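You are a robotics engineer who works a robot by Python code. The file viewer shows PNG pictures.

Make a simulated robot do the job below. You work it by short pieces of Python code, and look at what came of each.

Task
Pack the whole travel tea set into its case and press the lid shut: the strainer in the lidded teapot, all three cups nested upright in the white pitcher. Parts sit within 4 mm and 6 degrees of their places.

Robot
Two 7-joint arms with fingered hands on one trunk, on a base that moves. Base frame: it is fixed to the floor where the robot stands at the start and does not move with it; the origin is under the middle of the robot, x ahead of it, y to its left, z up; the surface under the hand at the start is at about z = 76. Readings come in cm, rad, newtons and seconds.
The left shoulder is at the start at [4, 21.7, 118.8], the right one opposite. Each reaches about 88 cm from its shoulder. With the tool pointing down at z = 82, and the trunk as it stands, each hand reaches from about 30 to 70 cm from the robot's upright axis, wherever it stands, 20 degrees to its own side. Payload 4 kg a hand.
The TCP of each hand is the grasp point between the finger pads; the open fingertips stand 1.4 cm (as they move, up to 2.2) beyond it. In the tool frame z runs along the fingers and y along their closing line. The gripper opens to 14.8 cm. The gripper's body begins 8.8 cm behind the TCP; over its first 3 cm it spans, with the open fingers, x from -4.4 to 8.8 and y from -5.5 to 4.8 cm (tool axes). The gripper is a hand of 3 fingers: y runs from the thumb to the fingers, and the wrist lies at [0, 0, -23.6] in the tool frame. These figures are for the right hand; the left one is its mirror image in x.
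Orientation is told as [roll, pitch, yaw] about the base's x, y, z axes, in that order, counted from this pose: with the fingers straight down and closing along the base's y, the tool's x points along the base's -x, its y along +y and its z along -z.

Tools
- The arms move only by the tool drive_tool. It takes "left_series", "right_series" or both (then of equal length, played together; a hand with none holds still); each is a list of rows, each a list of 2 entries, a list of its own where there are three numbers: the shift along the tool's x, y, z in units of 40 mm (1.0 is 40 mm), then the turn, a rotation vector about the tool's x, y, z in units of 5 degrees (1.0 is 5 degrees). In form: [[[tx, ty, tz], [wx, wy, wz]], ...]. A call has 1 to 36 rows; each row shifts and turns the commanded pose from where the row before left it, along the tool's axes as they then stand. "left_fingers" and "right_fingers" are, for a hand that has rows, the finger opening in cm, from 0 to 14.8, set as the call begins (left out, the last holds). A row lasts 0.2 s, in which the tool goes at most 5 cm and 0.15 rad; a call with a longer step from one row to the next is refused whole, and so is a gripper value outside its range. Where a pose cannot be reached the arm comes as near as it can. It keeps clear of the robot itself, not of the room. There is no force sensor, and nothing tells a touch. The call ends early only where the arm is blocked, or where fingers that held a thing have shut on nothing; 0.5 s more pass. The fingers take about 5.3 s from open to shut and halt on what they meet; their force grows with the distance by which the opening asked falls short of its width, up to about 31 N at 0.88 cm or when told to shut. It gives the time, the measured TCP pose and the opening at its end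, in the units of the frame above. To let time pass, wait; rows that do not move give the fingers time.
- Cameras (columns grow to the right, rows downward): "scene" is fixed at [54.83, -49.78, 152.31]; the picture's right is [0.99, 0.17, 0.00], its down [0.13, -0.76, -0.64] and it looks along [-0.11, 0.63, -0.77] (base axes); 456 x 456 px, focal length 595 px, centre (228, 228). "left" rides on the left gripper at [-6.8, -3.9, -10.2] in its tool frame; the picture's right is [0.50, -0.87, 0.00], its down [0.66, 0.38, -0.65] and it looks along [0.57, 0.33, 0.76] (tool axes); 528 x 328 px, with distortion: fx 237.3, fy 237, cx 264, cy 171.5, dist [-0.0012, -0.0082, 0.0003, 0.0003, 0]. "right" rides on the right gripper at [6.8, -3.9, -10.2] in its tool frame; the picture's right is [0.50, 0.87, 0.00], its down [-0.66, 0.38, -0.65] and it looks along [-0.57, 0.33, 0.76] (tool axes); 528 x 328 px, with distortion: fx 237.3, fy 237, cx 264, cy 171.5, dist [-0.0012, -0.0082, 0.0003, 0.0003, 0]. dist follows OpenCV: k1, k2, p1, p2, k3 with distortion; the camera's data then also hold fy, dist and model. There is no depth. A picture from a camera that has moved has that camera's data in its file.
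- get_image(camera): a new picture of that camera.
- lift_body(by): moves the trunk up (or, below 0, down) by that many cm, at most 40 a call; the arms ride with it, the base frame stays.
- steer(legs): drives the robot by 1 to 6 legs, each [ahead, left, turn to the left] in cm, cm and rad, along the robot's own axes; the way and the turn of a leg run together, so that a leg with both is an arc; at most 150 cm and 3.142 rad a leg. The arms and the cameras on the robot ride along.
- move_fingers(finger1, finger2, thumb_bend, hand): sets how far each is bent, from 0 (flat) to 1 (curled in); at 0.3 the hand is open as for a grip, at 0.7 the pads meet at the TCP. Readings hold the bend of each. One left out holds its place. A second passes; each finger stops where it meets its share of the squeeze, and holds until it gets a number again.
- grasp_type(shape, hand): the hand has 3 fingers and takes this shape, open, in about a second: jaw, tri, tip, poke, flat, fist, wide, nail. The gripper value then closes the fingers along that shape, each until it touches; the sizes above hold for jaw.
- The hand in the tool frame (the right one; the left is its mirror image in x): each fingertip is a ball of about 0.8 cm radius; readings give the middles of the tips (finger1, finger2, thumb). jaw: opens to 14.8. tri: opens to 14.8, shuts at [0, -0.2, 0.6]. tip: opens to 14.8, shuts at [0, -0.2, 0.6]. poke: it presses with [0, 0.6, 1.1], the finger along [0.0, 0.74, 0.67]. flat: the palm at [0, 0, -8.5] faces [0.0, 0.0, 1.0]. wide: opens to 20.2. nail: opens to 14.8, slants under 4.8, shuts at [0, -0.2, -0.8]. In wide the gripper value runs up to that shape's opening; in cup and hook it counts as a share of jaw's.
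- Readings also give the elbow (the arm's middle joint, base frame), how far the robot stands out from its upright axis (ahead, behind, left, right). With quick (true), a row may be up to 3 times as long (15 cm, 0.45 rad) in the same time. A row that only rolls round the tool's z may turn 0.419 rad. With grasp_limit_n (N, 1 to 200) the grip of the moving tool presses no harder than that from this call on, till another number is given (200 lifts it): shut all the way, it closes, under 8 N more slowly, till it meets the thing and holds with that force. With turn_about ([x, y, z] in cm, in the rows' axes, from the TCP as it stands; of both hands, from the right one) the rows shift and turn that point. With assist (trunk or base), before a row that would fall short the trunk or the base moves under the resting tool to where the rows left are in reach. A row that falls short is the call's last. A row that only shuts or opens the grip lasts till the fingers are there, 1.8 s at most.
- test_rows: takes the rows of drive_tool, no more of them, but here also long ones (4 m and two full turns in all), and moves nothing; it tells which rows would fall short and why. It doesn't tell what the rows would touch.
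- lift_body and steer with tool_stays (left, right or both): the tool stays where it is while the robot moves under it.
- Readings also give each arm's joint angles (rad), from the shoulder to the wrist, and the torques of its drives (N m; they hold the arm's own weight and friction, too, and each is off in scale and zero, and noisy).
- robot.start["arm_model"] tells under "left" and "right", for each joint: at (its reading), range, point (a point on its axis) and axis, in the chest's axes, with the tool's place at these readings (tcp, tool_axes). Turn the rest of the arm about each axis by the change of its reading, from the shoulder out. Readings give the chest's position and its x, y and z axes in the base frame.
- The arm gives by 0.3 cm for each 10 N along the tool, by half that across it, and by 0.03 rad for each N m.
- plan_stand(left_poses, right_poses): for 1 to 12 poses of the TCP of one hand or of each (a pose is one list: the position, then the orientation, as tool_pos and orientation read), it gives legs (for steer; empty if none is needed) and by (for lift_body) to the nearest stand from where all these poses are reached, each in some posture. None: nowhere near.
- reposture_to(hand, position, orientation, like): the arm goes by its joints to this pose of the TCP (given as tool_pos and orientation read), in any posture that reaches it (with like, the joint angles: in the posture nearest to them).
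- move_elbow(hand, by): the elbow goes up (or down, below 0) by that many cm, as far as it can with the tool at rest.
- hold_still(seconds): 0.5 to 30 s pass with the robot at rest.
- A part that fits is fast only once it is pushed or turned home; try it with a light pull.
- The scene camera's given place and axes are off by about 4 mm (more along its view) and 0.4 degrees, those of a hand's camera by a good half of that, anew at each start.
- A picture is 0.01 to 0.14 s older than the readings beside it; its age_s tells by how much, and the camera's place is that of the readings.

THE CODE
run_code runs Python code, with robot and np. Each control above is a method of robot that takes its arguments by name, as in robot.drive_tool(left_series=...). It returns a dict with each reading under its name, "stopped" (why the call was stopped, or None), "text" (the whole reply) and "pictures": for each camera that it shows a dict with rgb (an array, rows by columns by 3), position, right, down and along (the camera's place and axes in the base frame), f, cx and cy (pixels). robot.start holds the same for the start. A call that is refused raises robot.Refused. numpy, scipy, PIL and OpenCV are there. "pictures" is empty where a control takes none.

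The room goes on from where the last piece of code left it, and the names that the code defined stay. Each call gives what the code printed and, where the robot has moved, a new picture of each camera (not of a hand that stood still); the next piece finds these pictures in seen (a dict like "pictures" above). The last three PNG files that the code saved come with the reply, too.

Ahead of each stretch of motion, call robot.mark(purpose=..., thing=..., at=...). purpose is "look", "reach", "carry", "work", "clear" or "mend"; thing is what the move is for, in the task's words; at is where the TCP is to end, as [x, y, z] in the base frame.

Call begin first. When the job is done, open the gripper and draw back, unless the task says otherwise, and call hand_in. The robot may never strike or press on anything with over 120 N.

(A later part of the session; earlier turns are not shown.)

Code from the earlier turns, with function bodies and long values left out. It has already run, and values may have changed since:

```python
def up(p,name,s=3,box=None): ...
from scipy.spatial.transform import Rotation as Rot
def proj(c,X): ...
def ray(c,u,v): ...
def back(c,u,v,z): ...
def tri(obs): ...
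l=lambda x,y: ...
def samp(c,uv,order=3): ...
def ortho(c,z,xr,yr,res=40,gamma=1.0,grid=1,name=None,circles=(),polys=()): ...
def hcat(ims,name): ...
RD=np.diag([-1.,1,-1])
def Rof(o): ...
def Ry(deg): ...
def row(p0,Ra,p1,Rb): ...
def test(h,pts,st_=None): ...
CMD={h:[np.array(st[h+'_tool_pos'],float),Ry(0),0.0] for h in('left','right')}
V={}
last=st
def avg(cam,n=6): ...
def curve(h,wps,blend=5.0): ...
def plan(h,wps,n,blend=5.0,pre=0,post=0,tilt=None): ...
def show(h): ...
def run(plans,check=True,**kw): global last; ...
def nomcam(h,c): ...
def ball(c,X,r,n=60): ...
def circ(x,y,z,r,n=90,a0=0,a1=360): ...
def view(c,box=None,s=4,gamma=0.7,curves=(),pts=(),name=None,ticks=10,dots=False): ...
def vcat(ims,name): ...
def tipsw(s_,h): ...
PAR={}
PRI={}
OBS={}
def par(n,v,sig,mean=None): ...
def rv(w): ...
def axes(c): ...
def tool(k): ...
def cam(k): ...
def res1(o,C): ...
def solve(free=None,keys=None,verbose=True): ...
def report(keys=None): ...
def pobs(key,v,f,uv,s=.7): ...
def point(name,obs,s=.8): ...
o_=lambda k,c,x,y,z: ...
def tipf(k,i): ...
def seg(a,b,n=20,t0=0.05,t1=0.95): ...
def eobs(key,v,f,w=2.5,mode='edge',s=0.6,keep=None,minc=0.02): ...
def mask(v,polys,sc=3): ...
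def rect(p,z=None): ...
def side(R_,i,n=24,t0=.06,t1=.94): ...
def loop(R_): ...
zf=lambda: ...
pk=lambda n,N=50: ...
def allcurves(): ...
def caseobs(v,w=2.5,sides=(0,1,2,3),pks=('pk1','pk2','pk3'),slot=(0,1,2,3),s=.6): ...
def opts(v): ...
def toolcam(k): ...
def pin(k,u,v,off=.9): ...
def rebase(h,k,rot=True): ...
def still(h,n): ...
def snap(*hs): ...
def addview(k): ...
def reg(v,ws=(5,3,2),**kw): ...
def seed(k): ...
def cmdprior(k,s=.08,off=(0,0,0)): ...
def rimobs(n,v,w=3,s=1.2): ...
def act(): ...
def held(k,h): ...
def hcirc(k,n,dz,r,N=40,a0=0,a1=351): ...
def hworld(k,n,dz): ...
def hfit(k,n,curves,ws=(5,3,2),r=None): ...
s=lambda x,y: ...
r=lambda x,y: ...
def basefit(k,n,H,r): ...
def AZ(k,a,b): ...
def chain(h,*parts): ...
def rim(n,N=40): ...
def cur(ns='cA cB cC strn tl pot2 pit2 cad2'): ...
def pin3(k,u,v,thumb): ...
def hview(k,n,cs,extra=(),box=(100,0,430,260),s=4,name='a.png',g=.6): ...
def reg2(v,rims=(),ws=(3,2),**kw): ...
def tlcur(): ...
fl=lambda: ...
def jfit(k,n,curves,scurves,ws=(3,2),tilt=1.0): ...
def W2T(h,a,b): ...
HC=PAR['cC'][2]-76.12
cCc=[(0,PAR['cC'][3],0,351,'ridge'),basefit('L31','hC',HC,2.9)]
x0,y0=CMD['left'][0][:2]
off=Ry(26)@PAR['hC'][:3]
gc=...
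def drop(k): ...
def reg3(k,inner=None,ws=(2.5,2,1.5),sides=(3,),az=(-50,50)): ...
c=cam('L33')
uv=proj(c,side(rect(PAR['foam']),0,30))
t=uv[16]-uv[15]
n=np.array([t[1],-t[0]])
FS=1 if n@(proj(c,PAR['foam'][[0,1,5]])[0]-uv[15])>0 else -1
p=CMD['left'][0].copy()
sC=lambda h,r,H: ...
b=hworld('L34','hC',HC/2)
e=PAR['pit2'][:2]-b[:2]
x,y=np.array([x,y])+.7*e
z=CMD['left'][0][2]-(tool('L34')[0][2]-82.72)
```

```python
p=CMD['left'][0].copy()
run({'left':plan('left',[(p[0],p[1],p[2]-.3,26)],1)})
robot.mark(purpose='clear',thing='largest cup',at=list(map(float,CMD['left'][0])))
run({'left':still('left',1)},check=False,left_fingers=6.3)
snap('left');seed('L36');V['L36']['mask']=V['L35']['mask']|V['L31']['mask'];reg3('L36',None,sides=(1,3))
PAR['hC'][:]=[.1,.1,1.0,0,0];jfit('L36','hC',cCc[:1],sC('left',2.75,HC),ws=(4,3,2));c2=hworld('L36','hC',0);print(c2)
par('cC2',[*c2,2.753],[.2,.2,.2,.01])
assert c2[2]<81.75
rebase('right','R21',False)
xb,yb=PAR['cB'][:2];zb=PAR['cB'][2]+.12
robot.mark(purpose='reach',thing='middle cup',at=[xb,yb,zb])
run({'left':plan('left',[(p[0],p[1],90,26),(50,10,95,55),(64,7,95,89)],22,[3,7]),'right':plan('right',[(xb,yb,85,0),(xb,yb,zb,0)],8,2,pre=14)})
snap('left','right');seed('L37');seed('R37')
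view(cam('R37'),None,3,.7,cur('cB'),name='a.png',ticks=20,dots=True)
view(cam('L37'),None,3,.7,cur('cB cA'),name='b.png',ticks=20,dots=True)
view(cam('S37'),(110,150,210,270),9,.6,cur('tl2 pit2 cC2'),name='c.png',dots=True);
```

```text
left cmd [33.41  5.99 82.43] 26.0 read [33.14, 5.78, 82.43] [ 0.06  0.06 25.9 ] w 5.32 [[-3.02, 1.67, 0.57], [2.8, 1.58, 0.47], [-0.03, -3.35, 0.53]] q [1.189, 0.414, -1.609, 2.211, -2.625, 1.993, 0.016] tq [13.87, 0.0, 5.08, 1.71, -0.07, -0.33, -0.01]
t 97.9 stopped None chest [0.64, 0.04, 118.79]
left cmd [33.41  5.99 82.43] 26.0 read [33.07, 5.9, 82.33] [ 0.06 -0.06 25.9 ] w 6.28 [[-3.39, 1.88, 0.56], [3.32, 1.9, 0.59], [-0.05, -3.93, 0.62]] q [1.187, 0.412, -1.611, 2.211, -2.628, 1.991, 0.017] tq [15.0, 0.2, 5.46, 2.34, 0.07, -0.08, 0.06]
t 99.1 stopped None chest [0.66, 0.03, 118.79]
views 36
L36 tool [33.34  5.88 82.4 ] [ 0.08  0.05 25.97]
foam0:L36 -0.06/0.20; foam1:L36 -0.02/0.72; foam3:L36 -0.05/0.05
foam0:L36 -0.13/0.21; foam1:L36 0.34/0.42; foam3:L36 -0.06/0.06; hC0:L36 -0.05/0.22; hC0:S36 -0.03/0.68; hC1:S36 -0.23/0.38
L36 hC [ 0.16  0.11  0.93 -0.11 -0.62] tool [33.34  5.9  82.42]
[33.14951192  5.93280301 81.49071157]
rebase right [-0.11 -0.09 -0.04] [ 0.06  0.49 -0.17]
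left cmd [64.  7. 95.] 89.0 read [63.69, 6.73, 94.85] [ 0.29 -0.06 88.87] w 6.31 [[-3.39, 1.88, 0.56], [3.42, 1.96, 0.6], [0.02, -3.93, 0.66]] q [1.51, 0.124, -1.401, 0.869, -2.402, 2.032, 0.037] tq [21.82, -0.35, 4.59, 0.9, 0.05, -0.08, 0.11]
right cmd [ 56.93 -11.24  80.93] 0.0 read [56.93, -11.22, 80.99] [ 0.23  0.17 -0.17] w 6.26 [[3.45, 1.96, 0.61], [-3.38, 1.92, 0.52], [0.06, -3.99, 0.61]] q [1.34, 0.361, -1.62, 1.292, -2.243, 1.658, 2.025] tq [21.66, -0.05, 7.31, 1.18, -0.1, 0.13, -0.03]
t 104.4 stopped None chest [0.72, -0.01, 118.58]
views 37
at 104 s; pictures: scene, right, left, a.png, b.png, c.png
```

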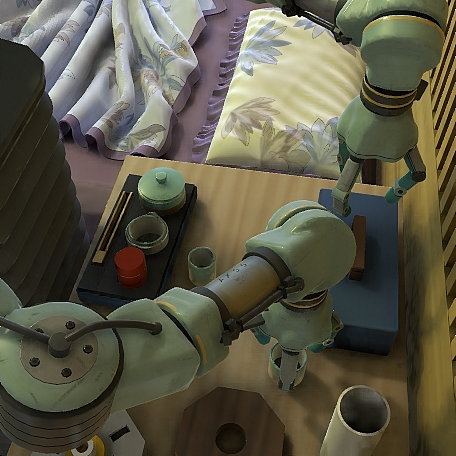

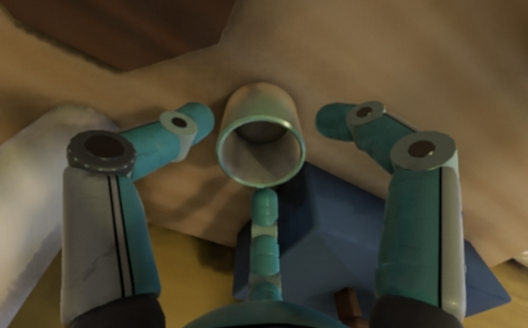

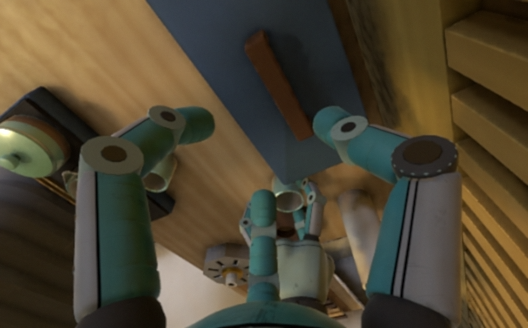

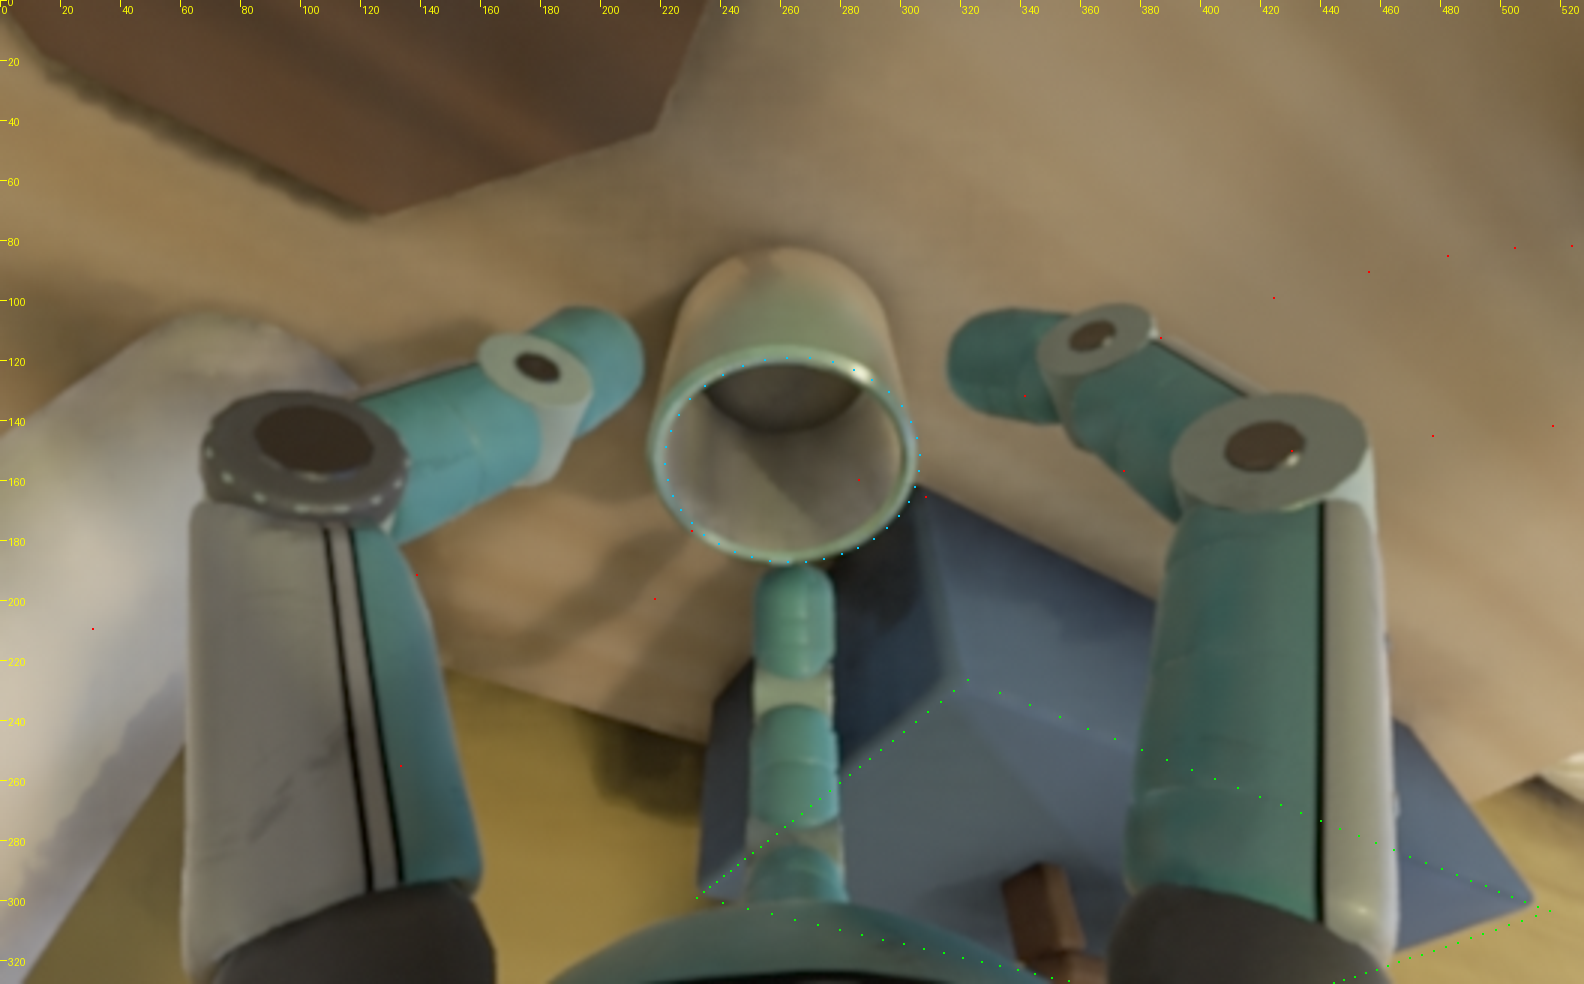

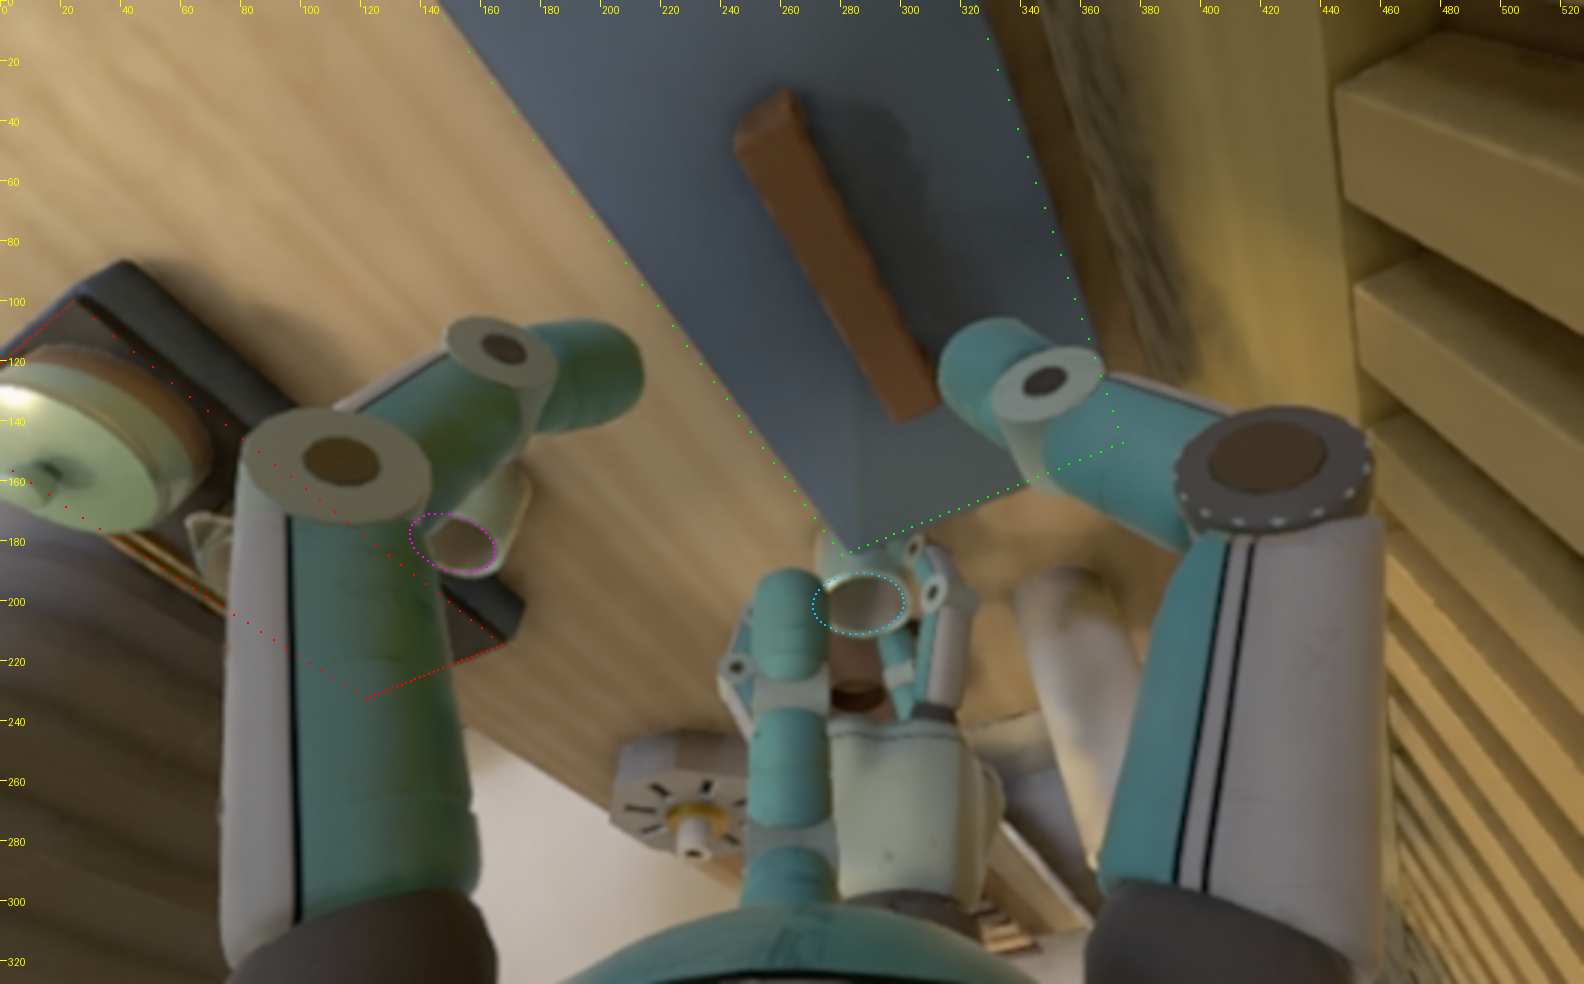

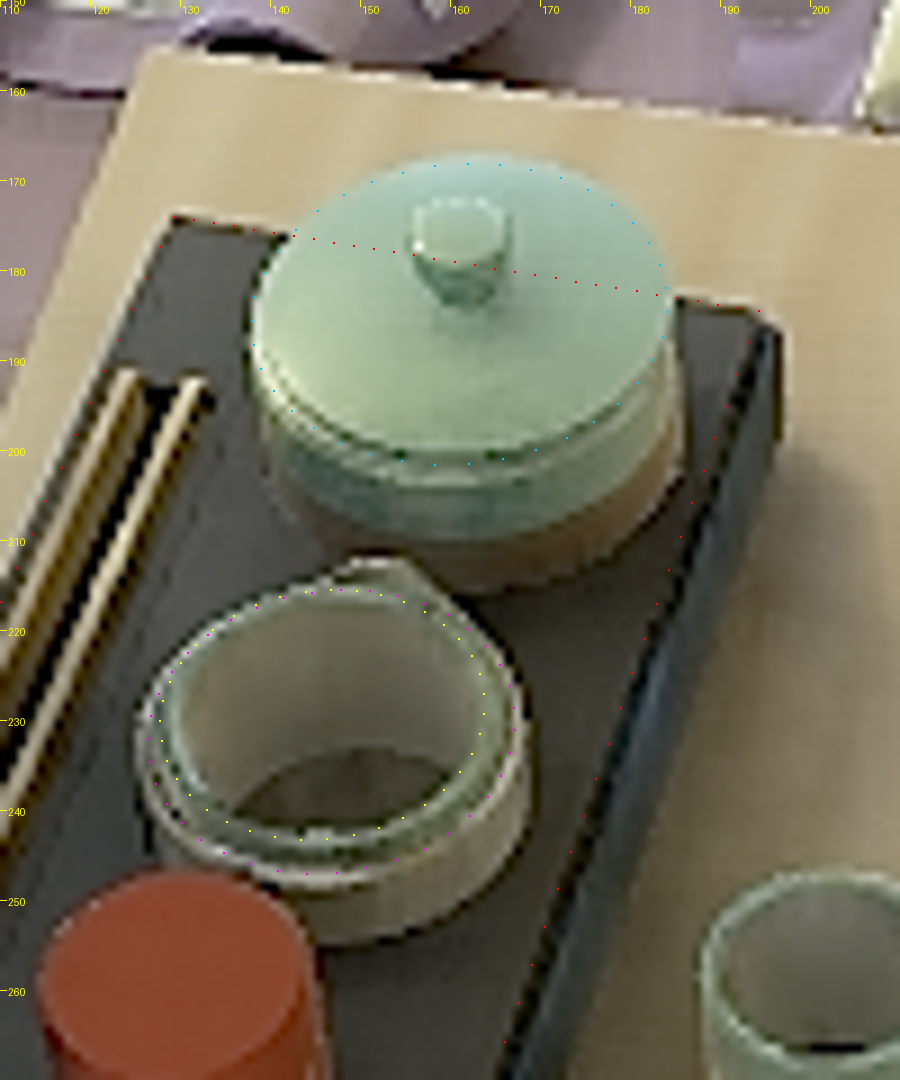

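```python
for k in('L31','L32','L33','L34','L35','L36'): drop(k)
def srefit(n,sk,z=None,arc=None):
    if z: PAR[n][2]=z
    for q in [q for q in OBS if q.startswith(n+':')]: del OBS[q]
    PRI[n]=(PAR[n].copy(),np.array([.3,.3,.005,.02]))
    for w in(1.2,1.):
        eobs(n+':'+sk,sk,(lambda c:circ(*PAR[n],30,*arc)) if arc else (lambda c:rim(n)),w,'ridge',s=.6);solve([n],[n+':'+sk],False)
    report([n+':'+sk]);print(n,PAR[n].round(2))
srefit('pit2','S37');srefit('cC2','S37',81.47)
PAR['v_R37'][:3]+=[-.05,.15,0]
reg2('R37',('cB',),ws=(4,3,2),sides=(),slot=(),pks=())
p,R=tool('R37');HB=PAR['cB'][2]-76.12;par('hB',[*(R.T@(PAR['cB'][:3]-p)),0,0],[.5,.5,1,2,2]);print(PAR['hB'])
cBc=[(0,PAR['cB'][3],0,351,'ridge'),basefit('R37','hB',HB,2.48)]
hfit('R37','hB',cBc,(3,2))
rebase('right','R37',False)
assert np.linalg.norm(CMD['right'][0]-[xb,yb,zb])<.5
run({'right':plan('right',[(xb,yb,zb,0)],1,post=4)},right_fingers=0,grasp_limit_n=22)
assert 4.0<last['right_grip_width']<5.1
snap('right');seed('R38');hfit('R38','hB',cBc,(6,4,3,2))
assert PAR['hB'][2]<.3
off=Ry(87)@PAR['hB'][:3]; x,y=PAR['cC2'][:2]-off[:2]
robot.mark(purpose='carry',thing='middle cup',at=[x,y,83.0])
run({'right':plan('right',[(xb,yb,89.6,3),(42,3,90,65),(x,y,90,87),(x,y,87.05,87)],21,[4,5,2.2])})
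snap('right');seed('R39');hfit('R39','hB',cBc,(4,3,2))
hview('R39','hB',cBc,cur('pit2 tl2 cad2 cC2 cA'),None,3);
```

```text
pit2:S37 0.20/0.21
pit2 [33.22  5.95 80.98  3.16]
cC2:S37 0.09/0.21
cC2 [33.15  5.91 81.47  2.77]
R37 tool [ 56.84 -11.13  81.03] [ 0.09  0.47 -0.07]
cB:R37 -0.13/0.25
[-0.09652116 -0.10440053  0.21947321  0.          0.        ]
hb 0.02/0.19
[4.65948257 2.3695697 ]
hB0:R37 -0.03/0.22; hB1:R37 -0.11/0.39
R37 hB [-0.1  -0.1   0.2   1.31  0.04]
rebase right [-0.09  0.1   0.1 ] [ 0.09  0.47 -0.07]
right cmd [ 56.93 -11.24  80.93] 0.0 read [57.1, -11.37, 80.9] [ 0.23  0.17 -0.17] w 4.35 [[2.74, 1.69, 0.54], [-2.66, 1.45, 0.45], [-0.1, -2.82, 0.53]] q [1.339, 0.36, -1.62, 1.281, -2.241, 1.655, 2.018] tq [21.99, -0.45, 7.06, 1.87, -0.05, 0.06, 0.03]
t 105.8 stopped None chest [0.73, -0.02, 118.58]
views 38
hB0:R38 -0.03/0.26; hB1:R38 -0.08/0.33
R38 hB [ 0.07  0.3  -0.02  0.79 -0.16]
right cmd [33.45  5.97 87.05] 87.0 read [33.56, 5.86, 87.08] [ 0.23  0.   86.63] w 4.36 [[2.74, 1.69, 0.54], [-2.45, 1.46, 0.52], [-0.1, -2.82, 0.53]] q [1.508, 0.052, -1.775, 1.986, -2.227, 1.688, 1.497] tq [16.96, -0.46, 7.39, 1.27, -0.1, 0.01, -0.03]
t 110.5 stopped None chest [0.54, 0.09, 118.64]
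views 39
hB0:R39 0.04/0.28; hB1:R39 -0.01/0.18
R39 hB [ 0.06  0.22 -0.13  0.57  0.88]
at 110 s; pictures: scene, right, a.png
```

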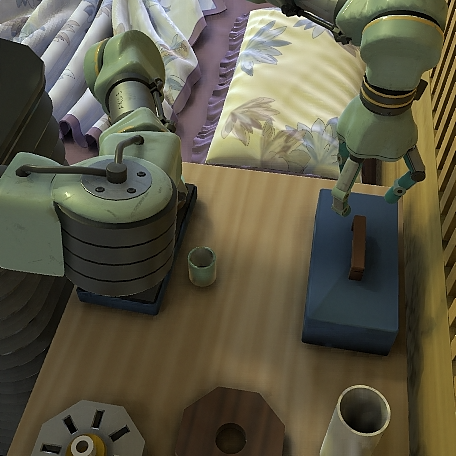

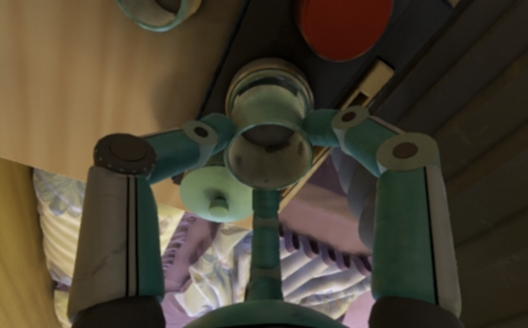

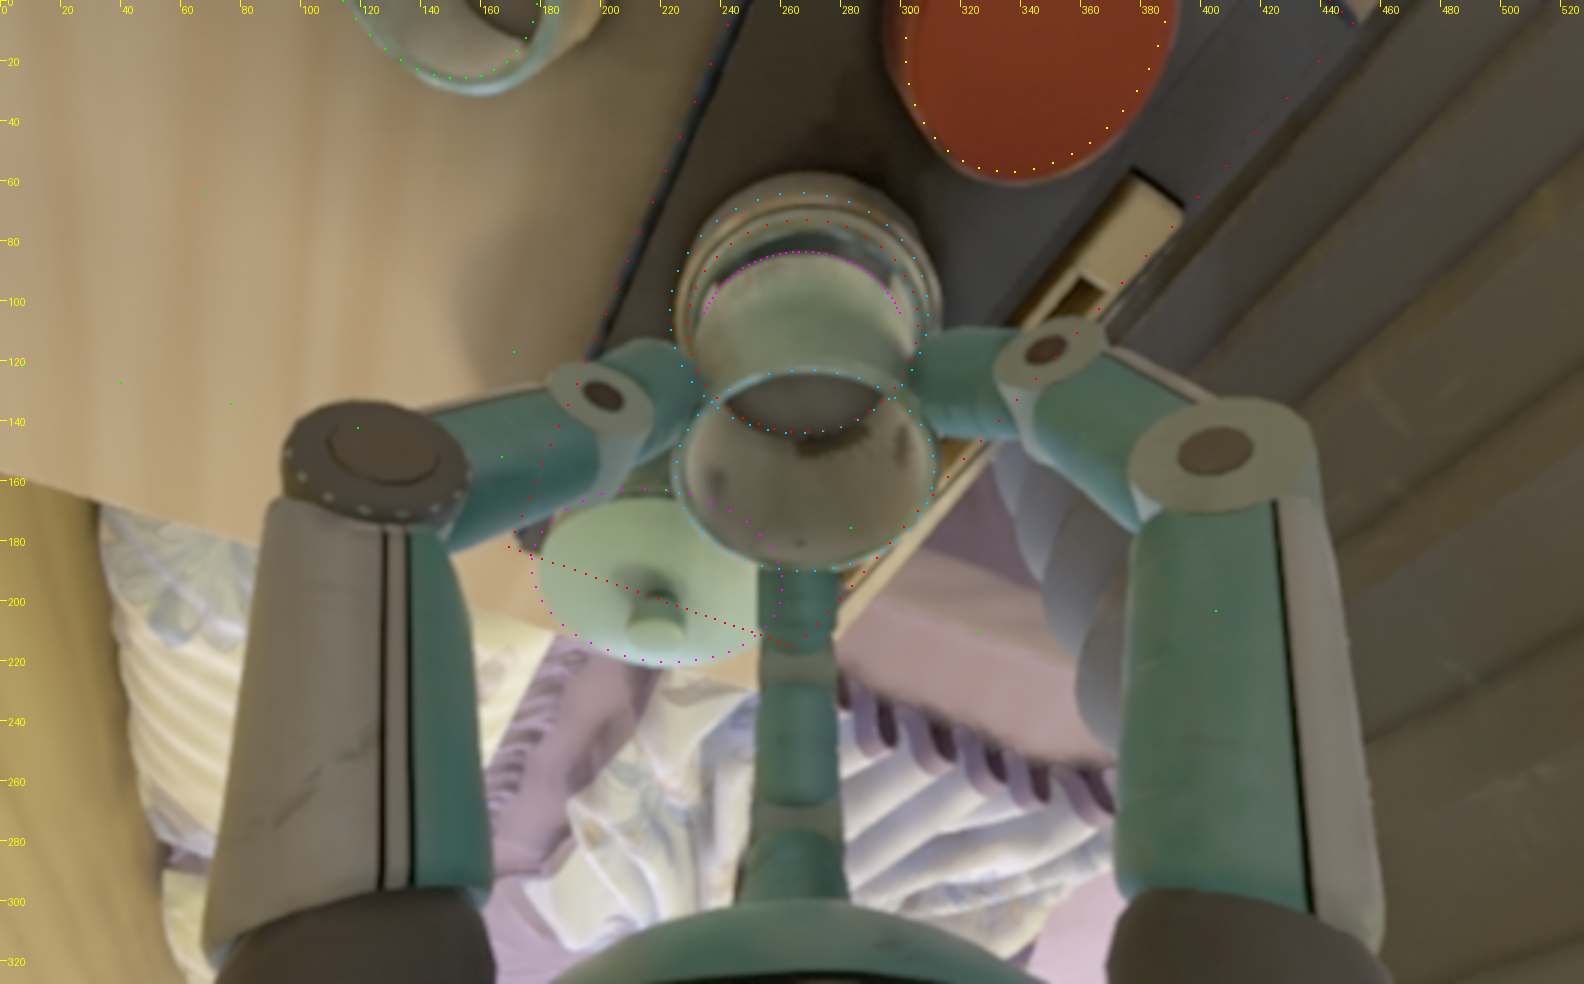

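```python
gb=[[(195,984),(265,505),(300,410),(420,405),(550,365),(680,335),(720,275),(805,248),(890,275),(925,330),(1100,315),(1300,420),(1390,984)],]
mask('R39',gb);m=V['R39']['mask'];m[176:228,178:248]=False
PAR['v_R39'][:3]+=[.25,-.12,0]
def reg4(k,rims=(),ws=(3,2,1.5)):
    drop(k)
    for w in ws:
        eobs('foam0:'+k,k,lambda c:side(rect(PAR['foam']),0,30),w,FS,s=1.3)
        eobs('cad2:'+k,k,lambda c:rim('cad2',30),w,s=1.)
        for n in rims: rimobs(n,k,w)
        solve(['v_'+k],[q for q in OBS if q.endswith(':'+k)],False)
    print(k,'tool',tool(k)[0].round(2),np.degrees(Rot.from_matrix(tool(k)[1]@RD).as_euler('xyz')).round(2)); report([q for q in OBS if q.endswith(':'+k)])
reg4('R39',('cA',))
cBc[1]=(HB,2.47,*cBc[1][2:]);hfit('R38','hB',cBc,(3,2));hfit('R39','hB',cBc,(3,2))
print(hworld('R39','hB',0),hworld('R39','hB',HB),PAR['cC2'])
hview('R39','hB',cBc,[circ(*PAR[n],60) for n in('pit2','cC2','tl2','cad2')],(170,30,350,230),6)
hcat([ortho(cam('R39'),z,(29,37.5),(1,9),80,.6,circles=[(*PAR[n][:2],PAR[n][3])]) for n,z in(('cC2',81.47),('pit2',80.98))],'b.png')
```

```text
R39 tool [33.71  5.82 87.09] [ 0.32  0.04 86.74]
foam0:R39 -0.02/0.17; cad2:R39 0.20/0.21; cA:R39 -0.14/0.16
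hB0:R38 0.02/0.42; hB1:R38 0.02/0.26
R38 hB [ 0.02  0.33  0.06  0.49 -1.38]
hB0:R39 -0.01/0.21; hB1:R39 0.02/0.12
R39 hB [ 0.    0.27 -0.03  0.25 -0.3 ]
[33.44554146  5.83457679 87.12150783] [33.44087528  5.85565224 82.43336271] [33.14514911  5.91268382 81.47002965  2.76674922]
at 110 s; pictures: a.png, b.png
```

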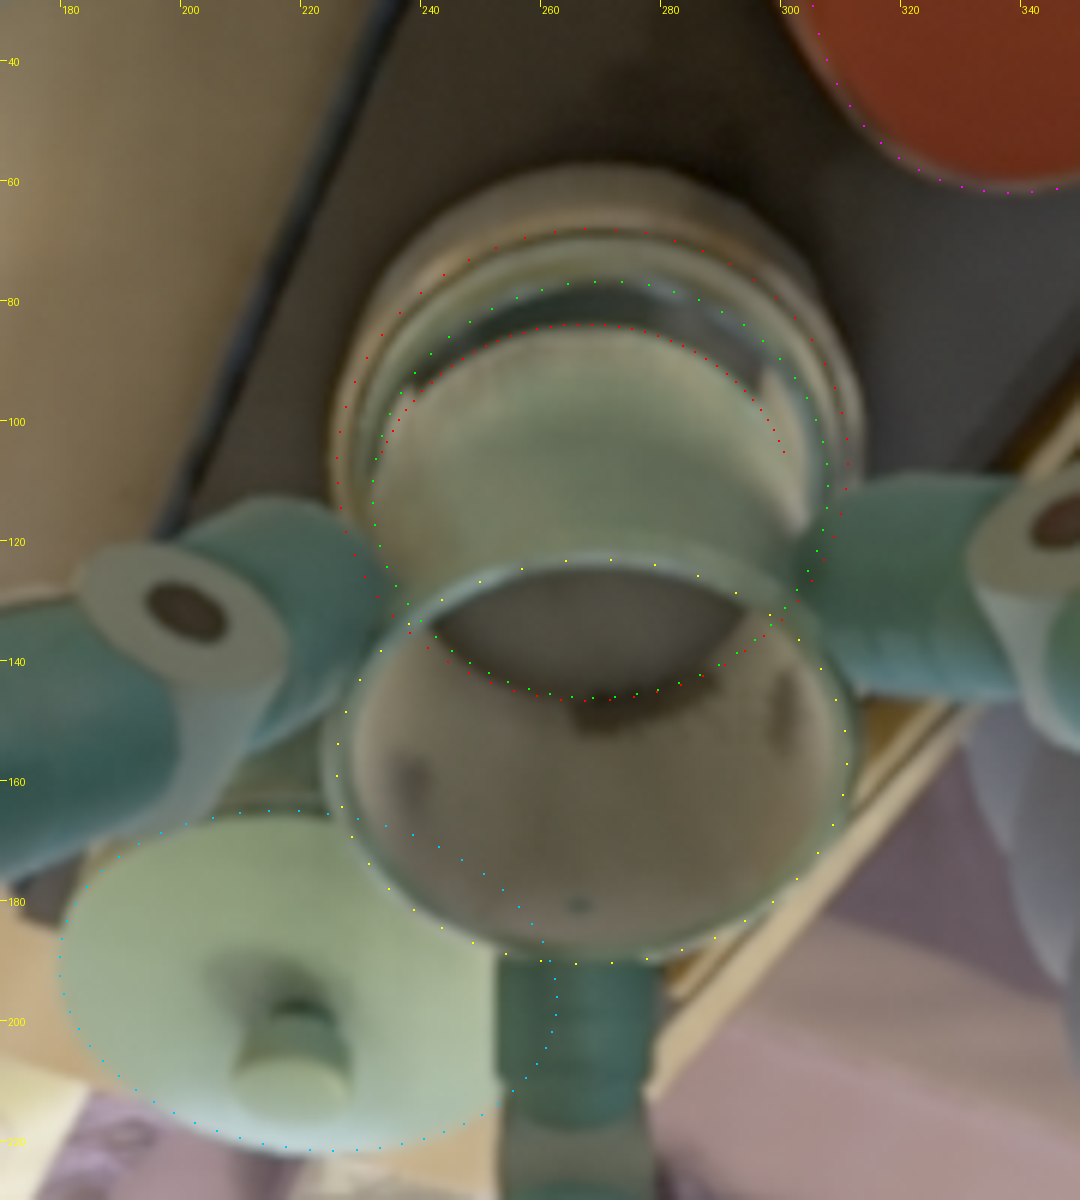

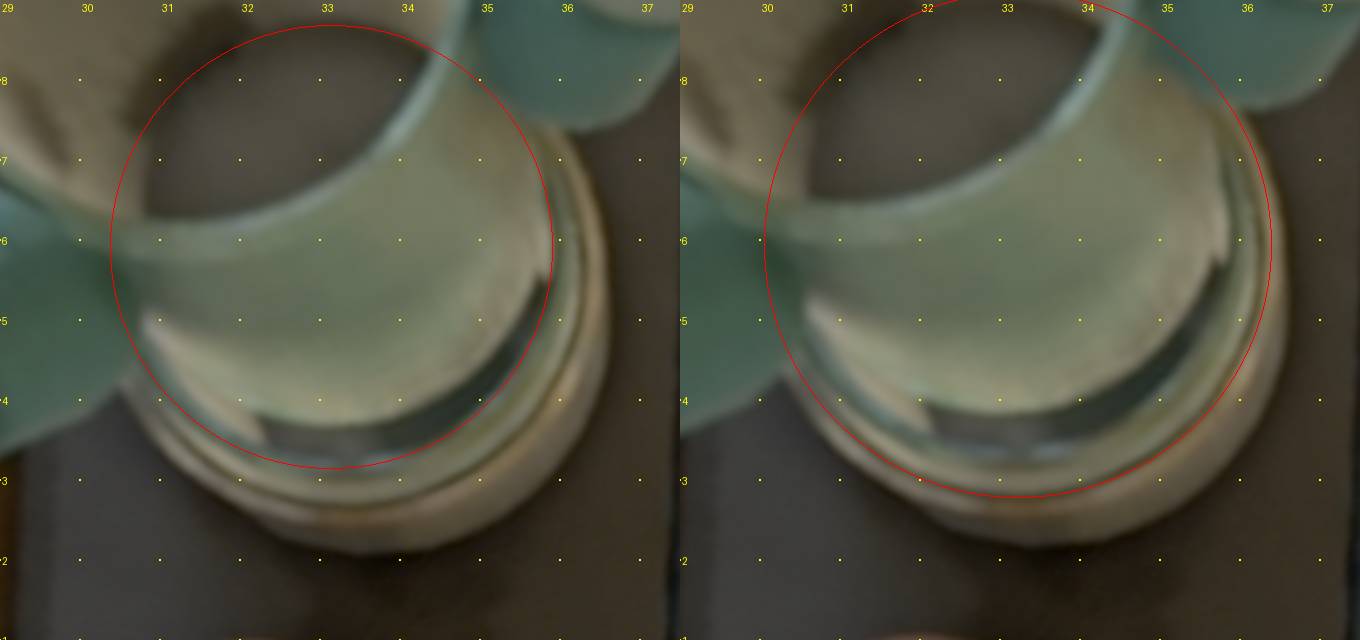

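```python
rebase('right','R39',False)
p=CMD['right'][0].copy();x,y=p[0]-.23,p[1]+.03
robot.mark(purpose='carry',thing='middle cup',at=[x,y,83.0])
run({'right':plan('right',[(x,y,p[2]-.62,87)],3)})
snap('right');seed('R40');V['R40']['mask']=V['R39']['mask'];reg4('R40',('cA',))
b=hworld('R40','hB',HB/2);e=np.array([33.21,5.88])-b[:2];print(b,e)
assert np.hypot(*e)<.14
x,y=np.array([x,y])+.7*e
z=CMD['right'][0][2]-(tool('R40')[0][2]-82.98)
run({'right':plan('right',[(x,y,CMD['right'][0][2]-.2,87),(x,y,z,87)],7,.1)})
snap('right');seed('R41');V['R41']['mask']=V['R39']['mask'];reg4('R41',('cA',));hfit('R41','hB',cBc[:1],(3,2));print(hworld('R41','hB',0))
hview('R41','hB',cBc[:1],[circ(*PAR[n],60) for n in('pit2','cC2','tl2','cad2')]);
```

```text
rebase right [ 0.27 -0.15  0.04] [-0.03  0.32 -0.26]
right cmd [33.48  5.85 86.47] 87.0 read [33.4, 5.94, 86.57] [ 0.29  0.   86.63] w 4.36 [[2.74, 1.69, 0.54], [-2.45, 1.46, 0.52], [-0.1, -2.82, 0.53]] q [1.496, 0.049, -1.784, 1.984, -2.239, 1.682, 1.506] tq [16.88, -0.6, 7.36, 1.64, -0.2, 0.0, 0.07]
t 111.4 stopped None chest [0.54, 0.09, 118.64]
views 40
R40 tool [33.52  5.92 86.47] [ 0.38  0.07 86.73]
foam0:R40 -0.01/0.10; cad2:R40 0.02/0.18; cA:R40 0.09/0.23
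[33.24931865  5.94156419 84.15365492] [-0.03931865 -0.06156419]
right cmd [33.46  5.81 82.98] 87.0 read [33.33, 5.95, 83.07] [ 0.29  0.   86.63] w 4.36 [[2.74, 1.69, 0.54], [-2.45, 1.46, 0.52], [-0.1, -2.82, 0.53]] q [1.433, 0.045, -1.834, 1.951, -2.295, 1.644, 1.513] tq [16.22, -1.51, 6.53, 1.8, -0.06, -0.09, 0.02]
t 113.0 stopped None chest [0.53, 0.08, 118.65]
views 41
R41 tool [33.5   5.89 83.06] [ 0.41  0.24 86.66]
foam0:R41 -0.18/0.18; cad2:R41 -0.05/0.18; cA:R41 -0.00/0.28
hB0:R41 0.05/0.31
R41 hB [ 0.08  0.21 -0.16  0.65  1.01]
[33.2840122   5.82748337 83.21786297]
at 113 s; pictures: scene, right, a.png
```

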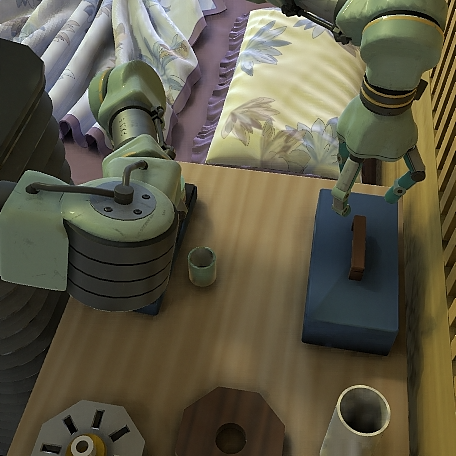

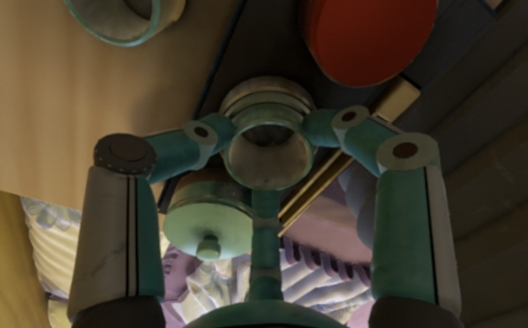

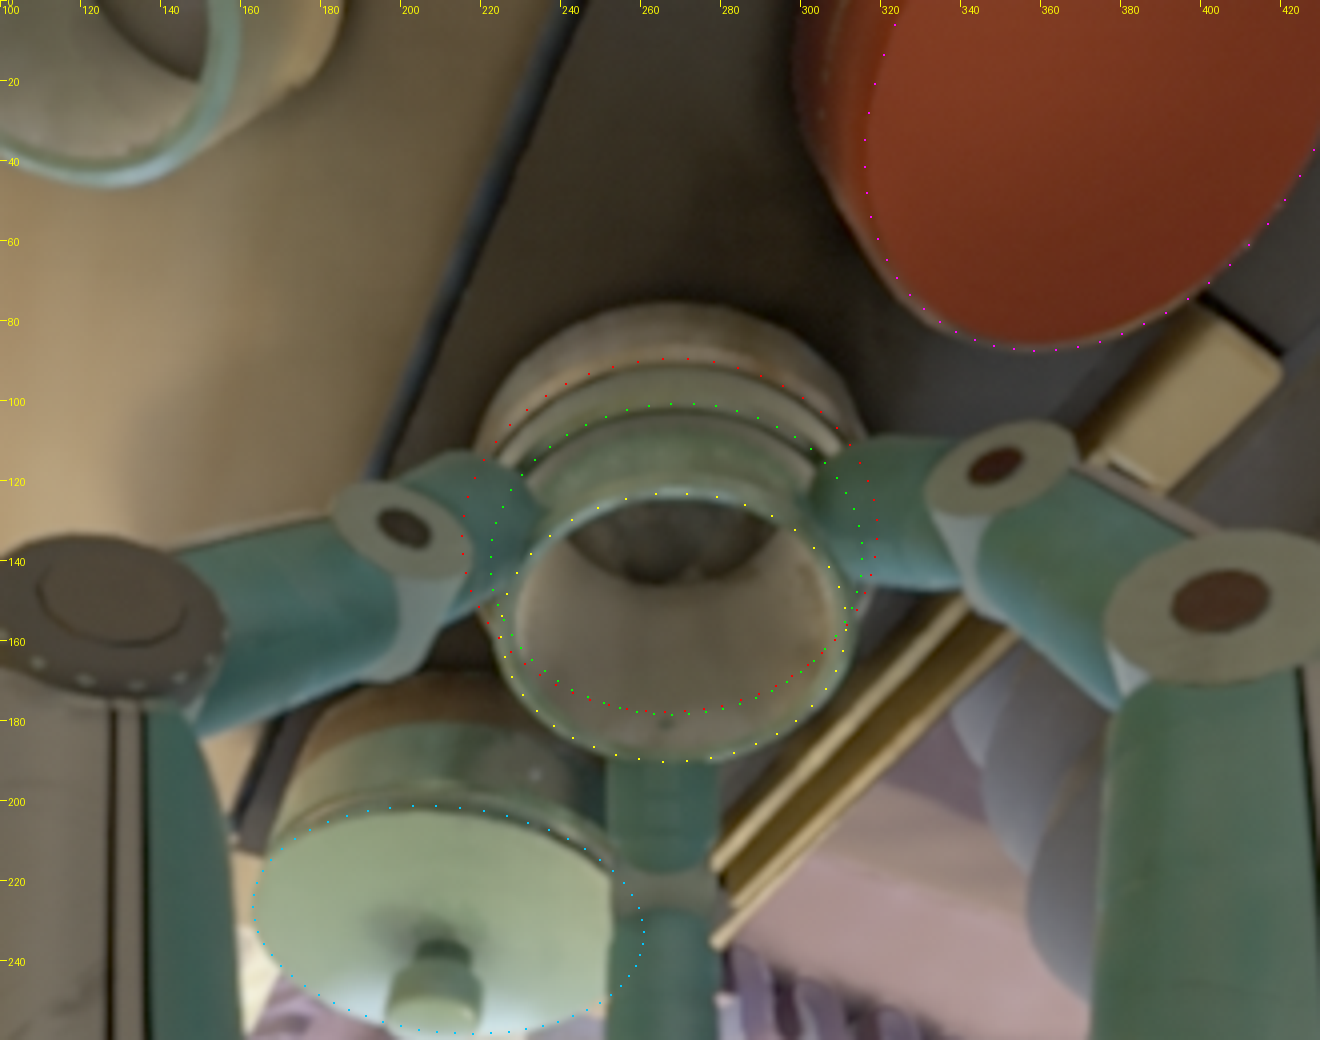

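```python
p=CMD['right'][0].copy()
robot.mark(purpose='clear',thing='middle cup',at=list(map(float,p)))
run({'right':still('right',1)},check=False,right_fingers=5.7)
snap('right');seed('R42');V['R42']['mask']=V['R39']['mask'];reg4('R42',('cA',))
PAR['hB'][:]=[0,.27,1.0,0,0];PRI['hB']=(PAR['hB'].copy(),np.array([.5,.5,1,.3,.3]));hfit('R42','hB',cBc[:1],(3,3,2));c2=hworld('R42','hB',0);print(c2)
par('cB2',[*c2,2.32],[.2,.2,.2,.01])
hview('R42','hB',cBc[:1],[circ(*PAR[n],60) for n in('pit2','cC2')],(190,50,350,210),6,'b.png')
assert c2[2]<82.3
xa,ya=PAR['cA'][:2];za=PAR['cA'][2]+.12
robot.mark(purpose='reach',thing='smallest cup',at=[xa,ya,za])
run({'right':plan('right',[(p[0],p[1],87.4,87),(xa,ya,87.4,87),(xa,ya,za,87)],14,[1.8,2.2])})
snap('right');seed('R43')
view(cam('R43'),None,3,.7,cur('cA cB2 cC2 pit2 tl2 cad2'),name='a.png',ticks=20,dots=True);
```

```text
right cmd [33.46  5.81 82.98] 87.0 read [33.39, 5.78, 82.88] [ 0.29  0.   86.63] w 5.74 [[3.18, 1.82, 0.63], [-3.16, 1.79, 0.63], [0.05, -3.68, 0.53]] q [1.431, 0.045, -1.838, 1.95, -2.299, 1.641, 1.513] tq [17.45, -0.75, 6.95, 2.1, -0.08, -0.02, -0.09]
t 114.2 stopped None chest [0.54, 0.09, 118.64]
views 42
R42 tool [33.51  5.88 82.95] [ 0.37 -0.03 86.59]
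foam0:R42 -0.17/0.17; cad2:R42 -0.09/0.30; cA:R42 -0.12/0.39
hB0:R42 0.06/0.32
R42 hB [ 0.04  0.27  0.75  0.03 -0.01]
[33.23559838  5.8619732  82.20424694]
right cmd [42.52  2.49 81.07] 87.0 read [42.38, 2.57, 81.11] [ 0.29  0.   86.63] w 5.74 [[3.15, 1.76, 0.56], [-3.16, 1.79, 0.63], [0.05, -3.68, 0.53]] q [1.431, 0.148, -1.845, 1.716, -2.211, 1.55, 1.215] tq [18.34, -1.91, 7.48, 0.69, -0.23, -0.06, -0.02]
t 117.4 stopped None chest [0.56, 0.06, 118.64]
views 43
at 117 s; pictures: scene, right, b.png, a.png
```

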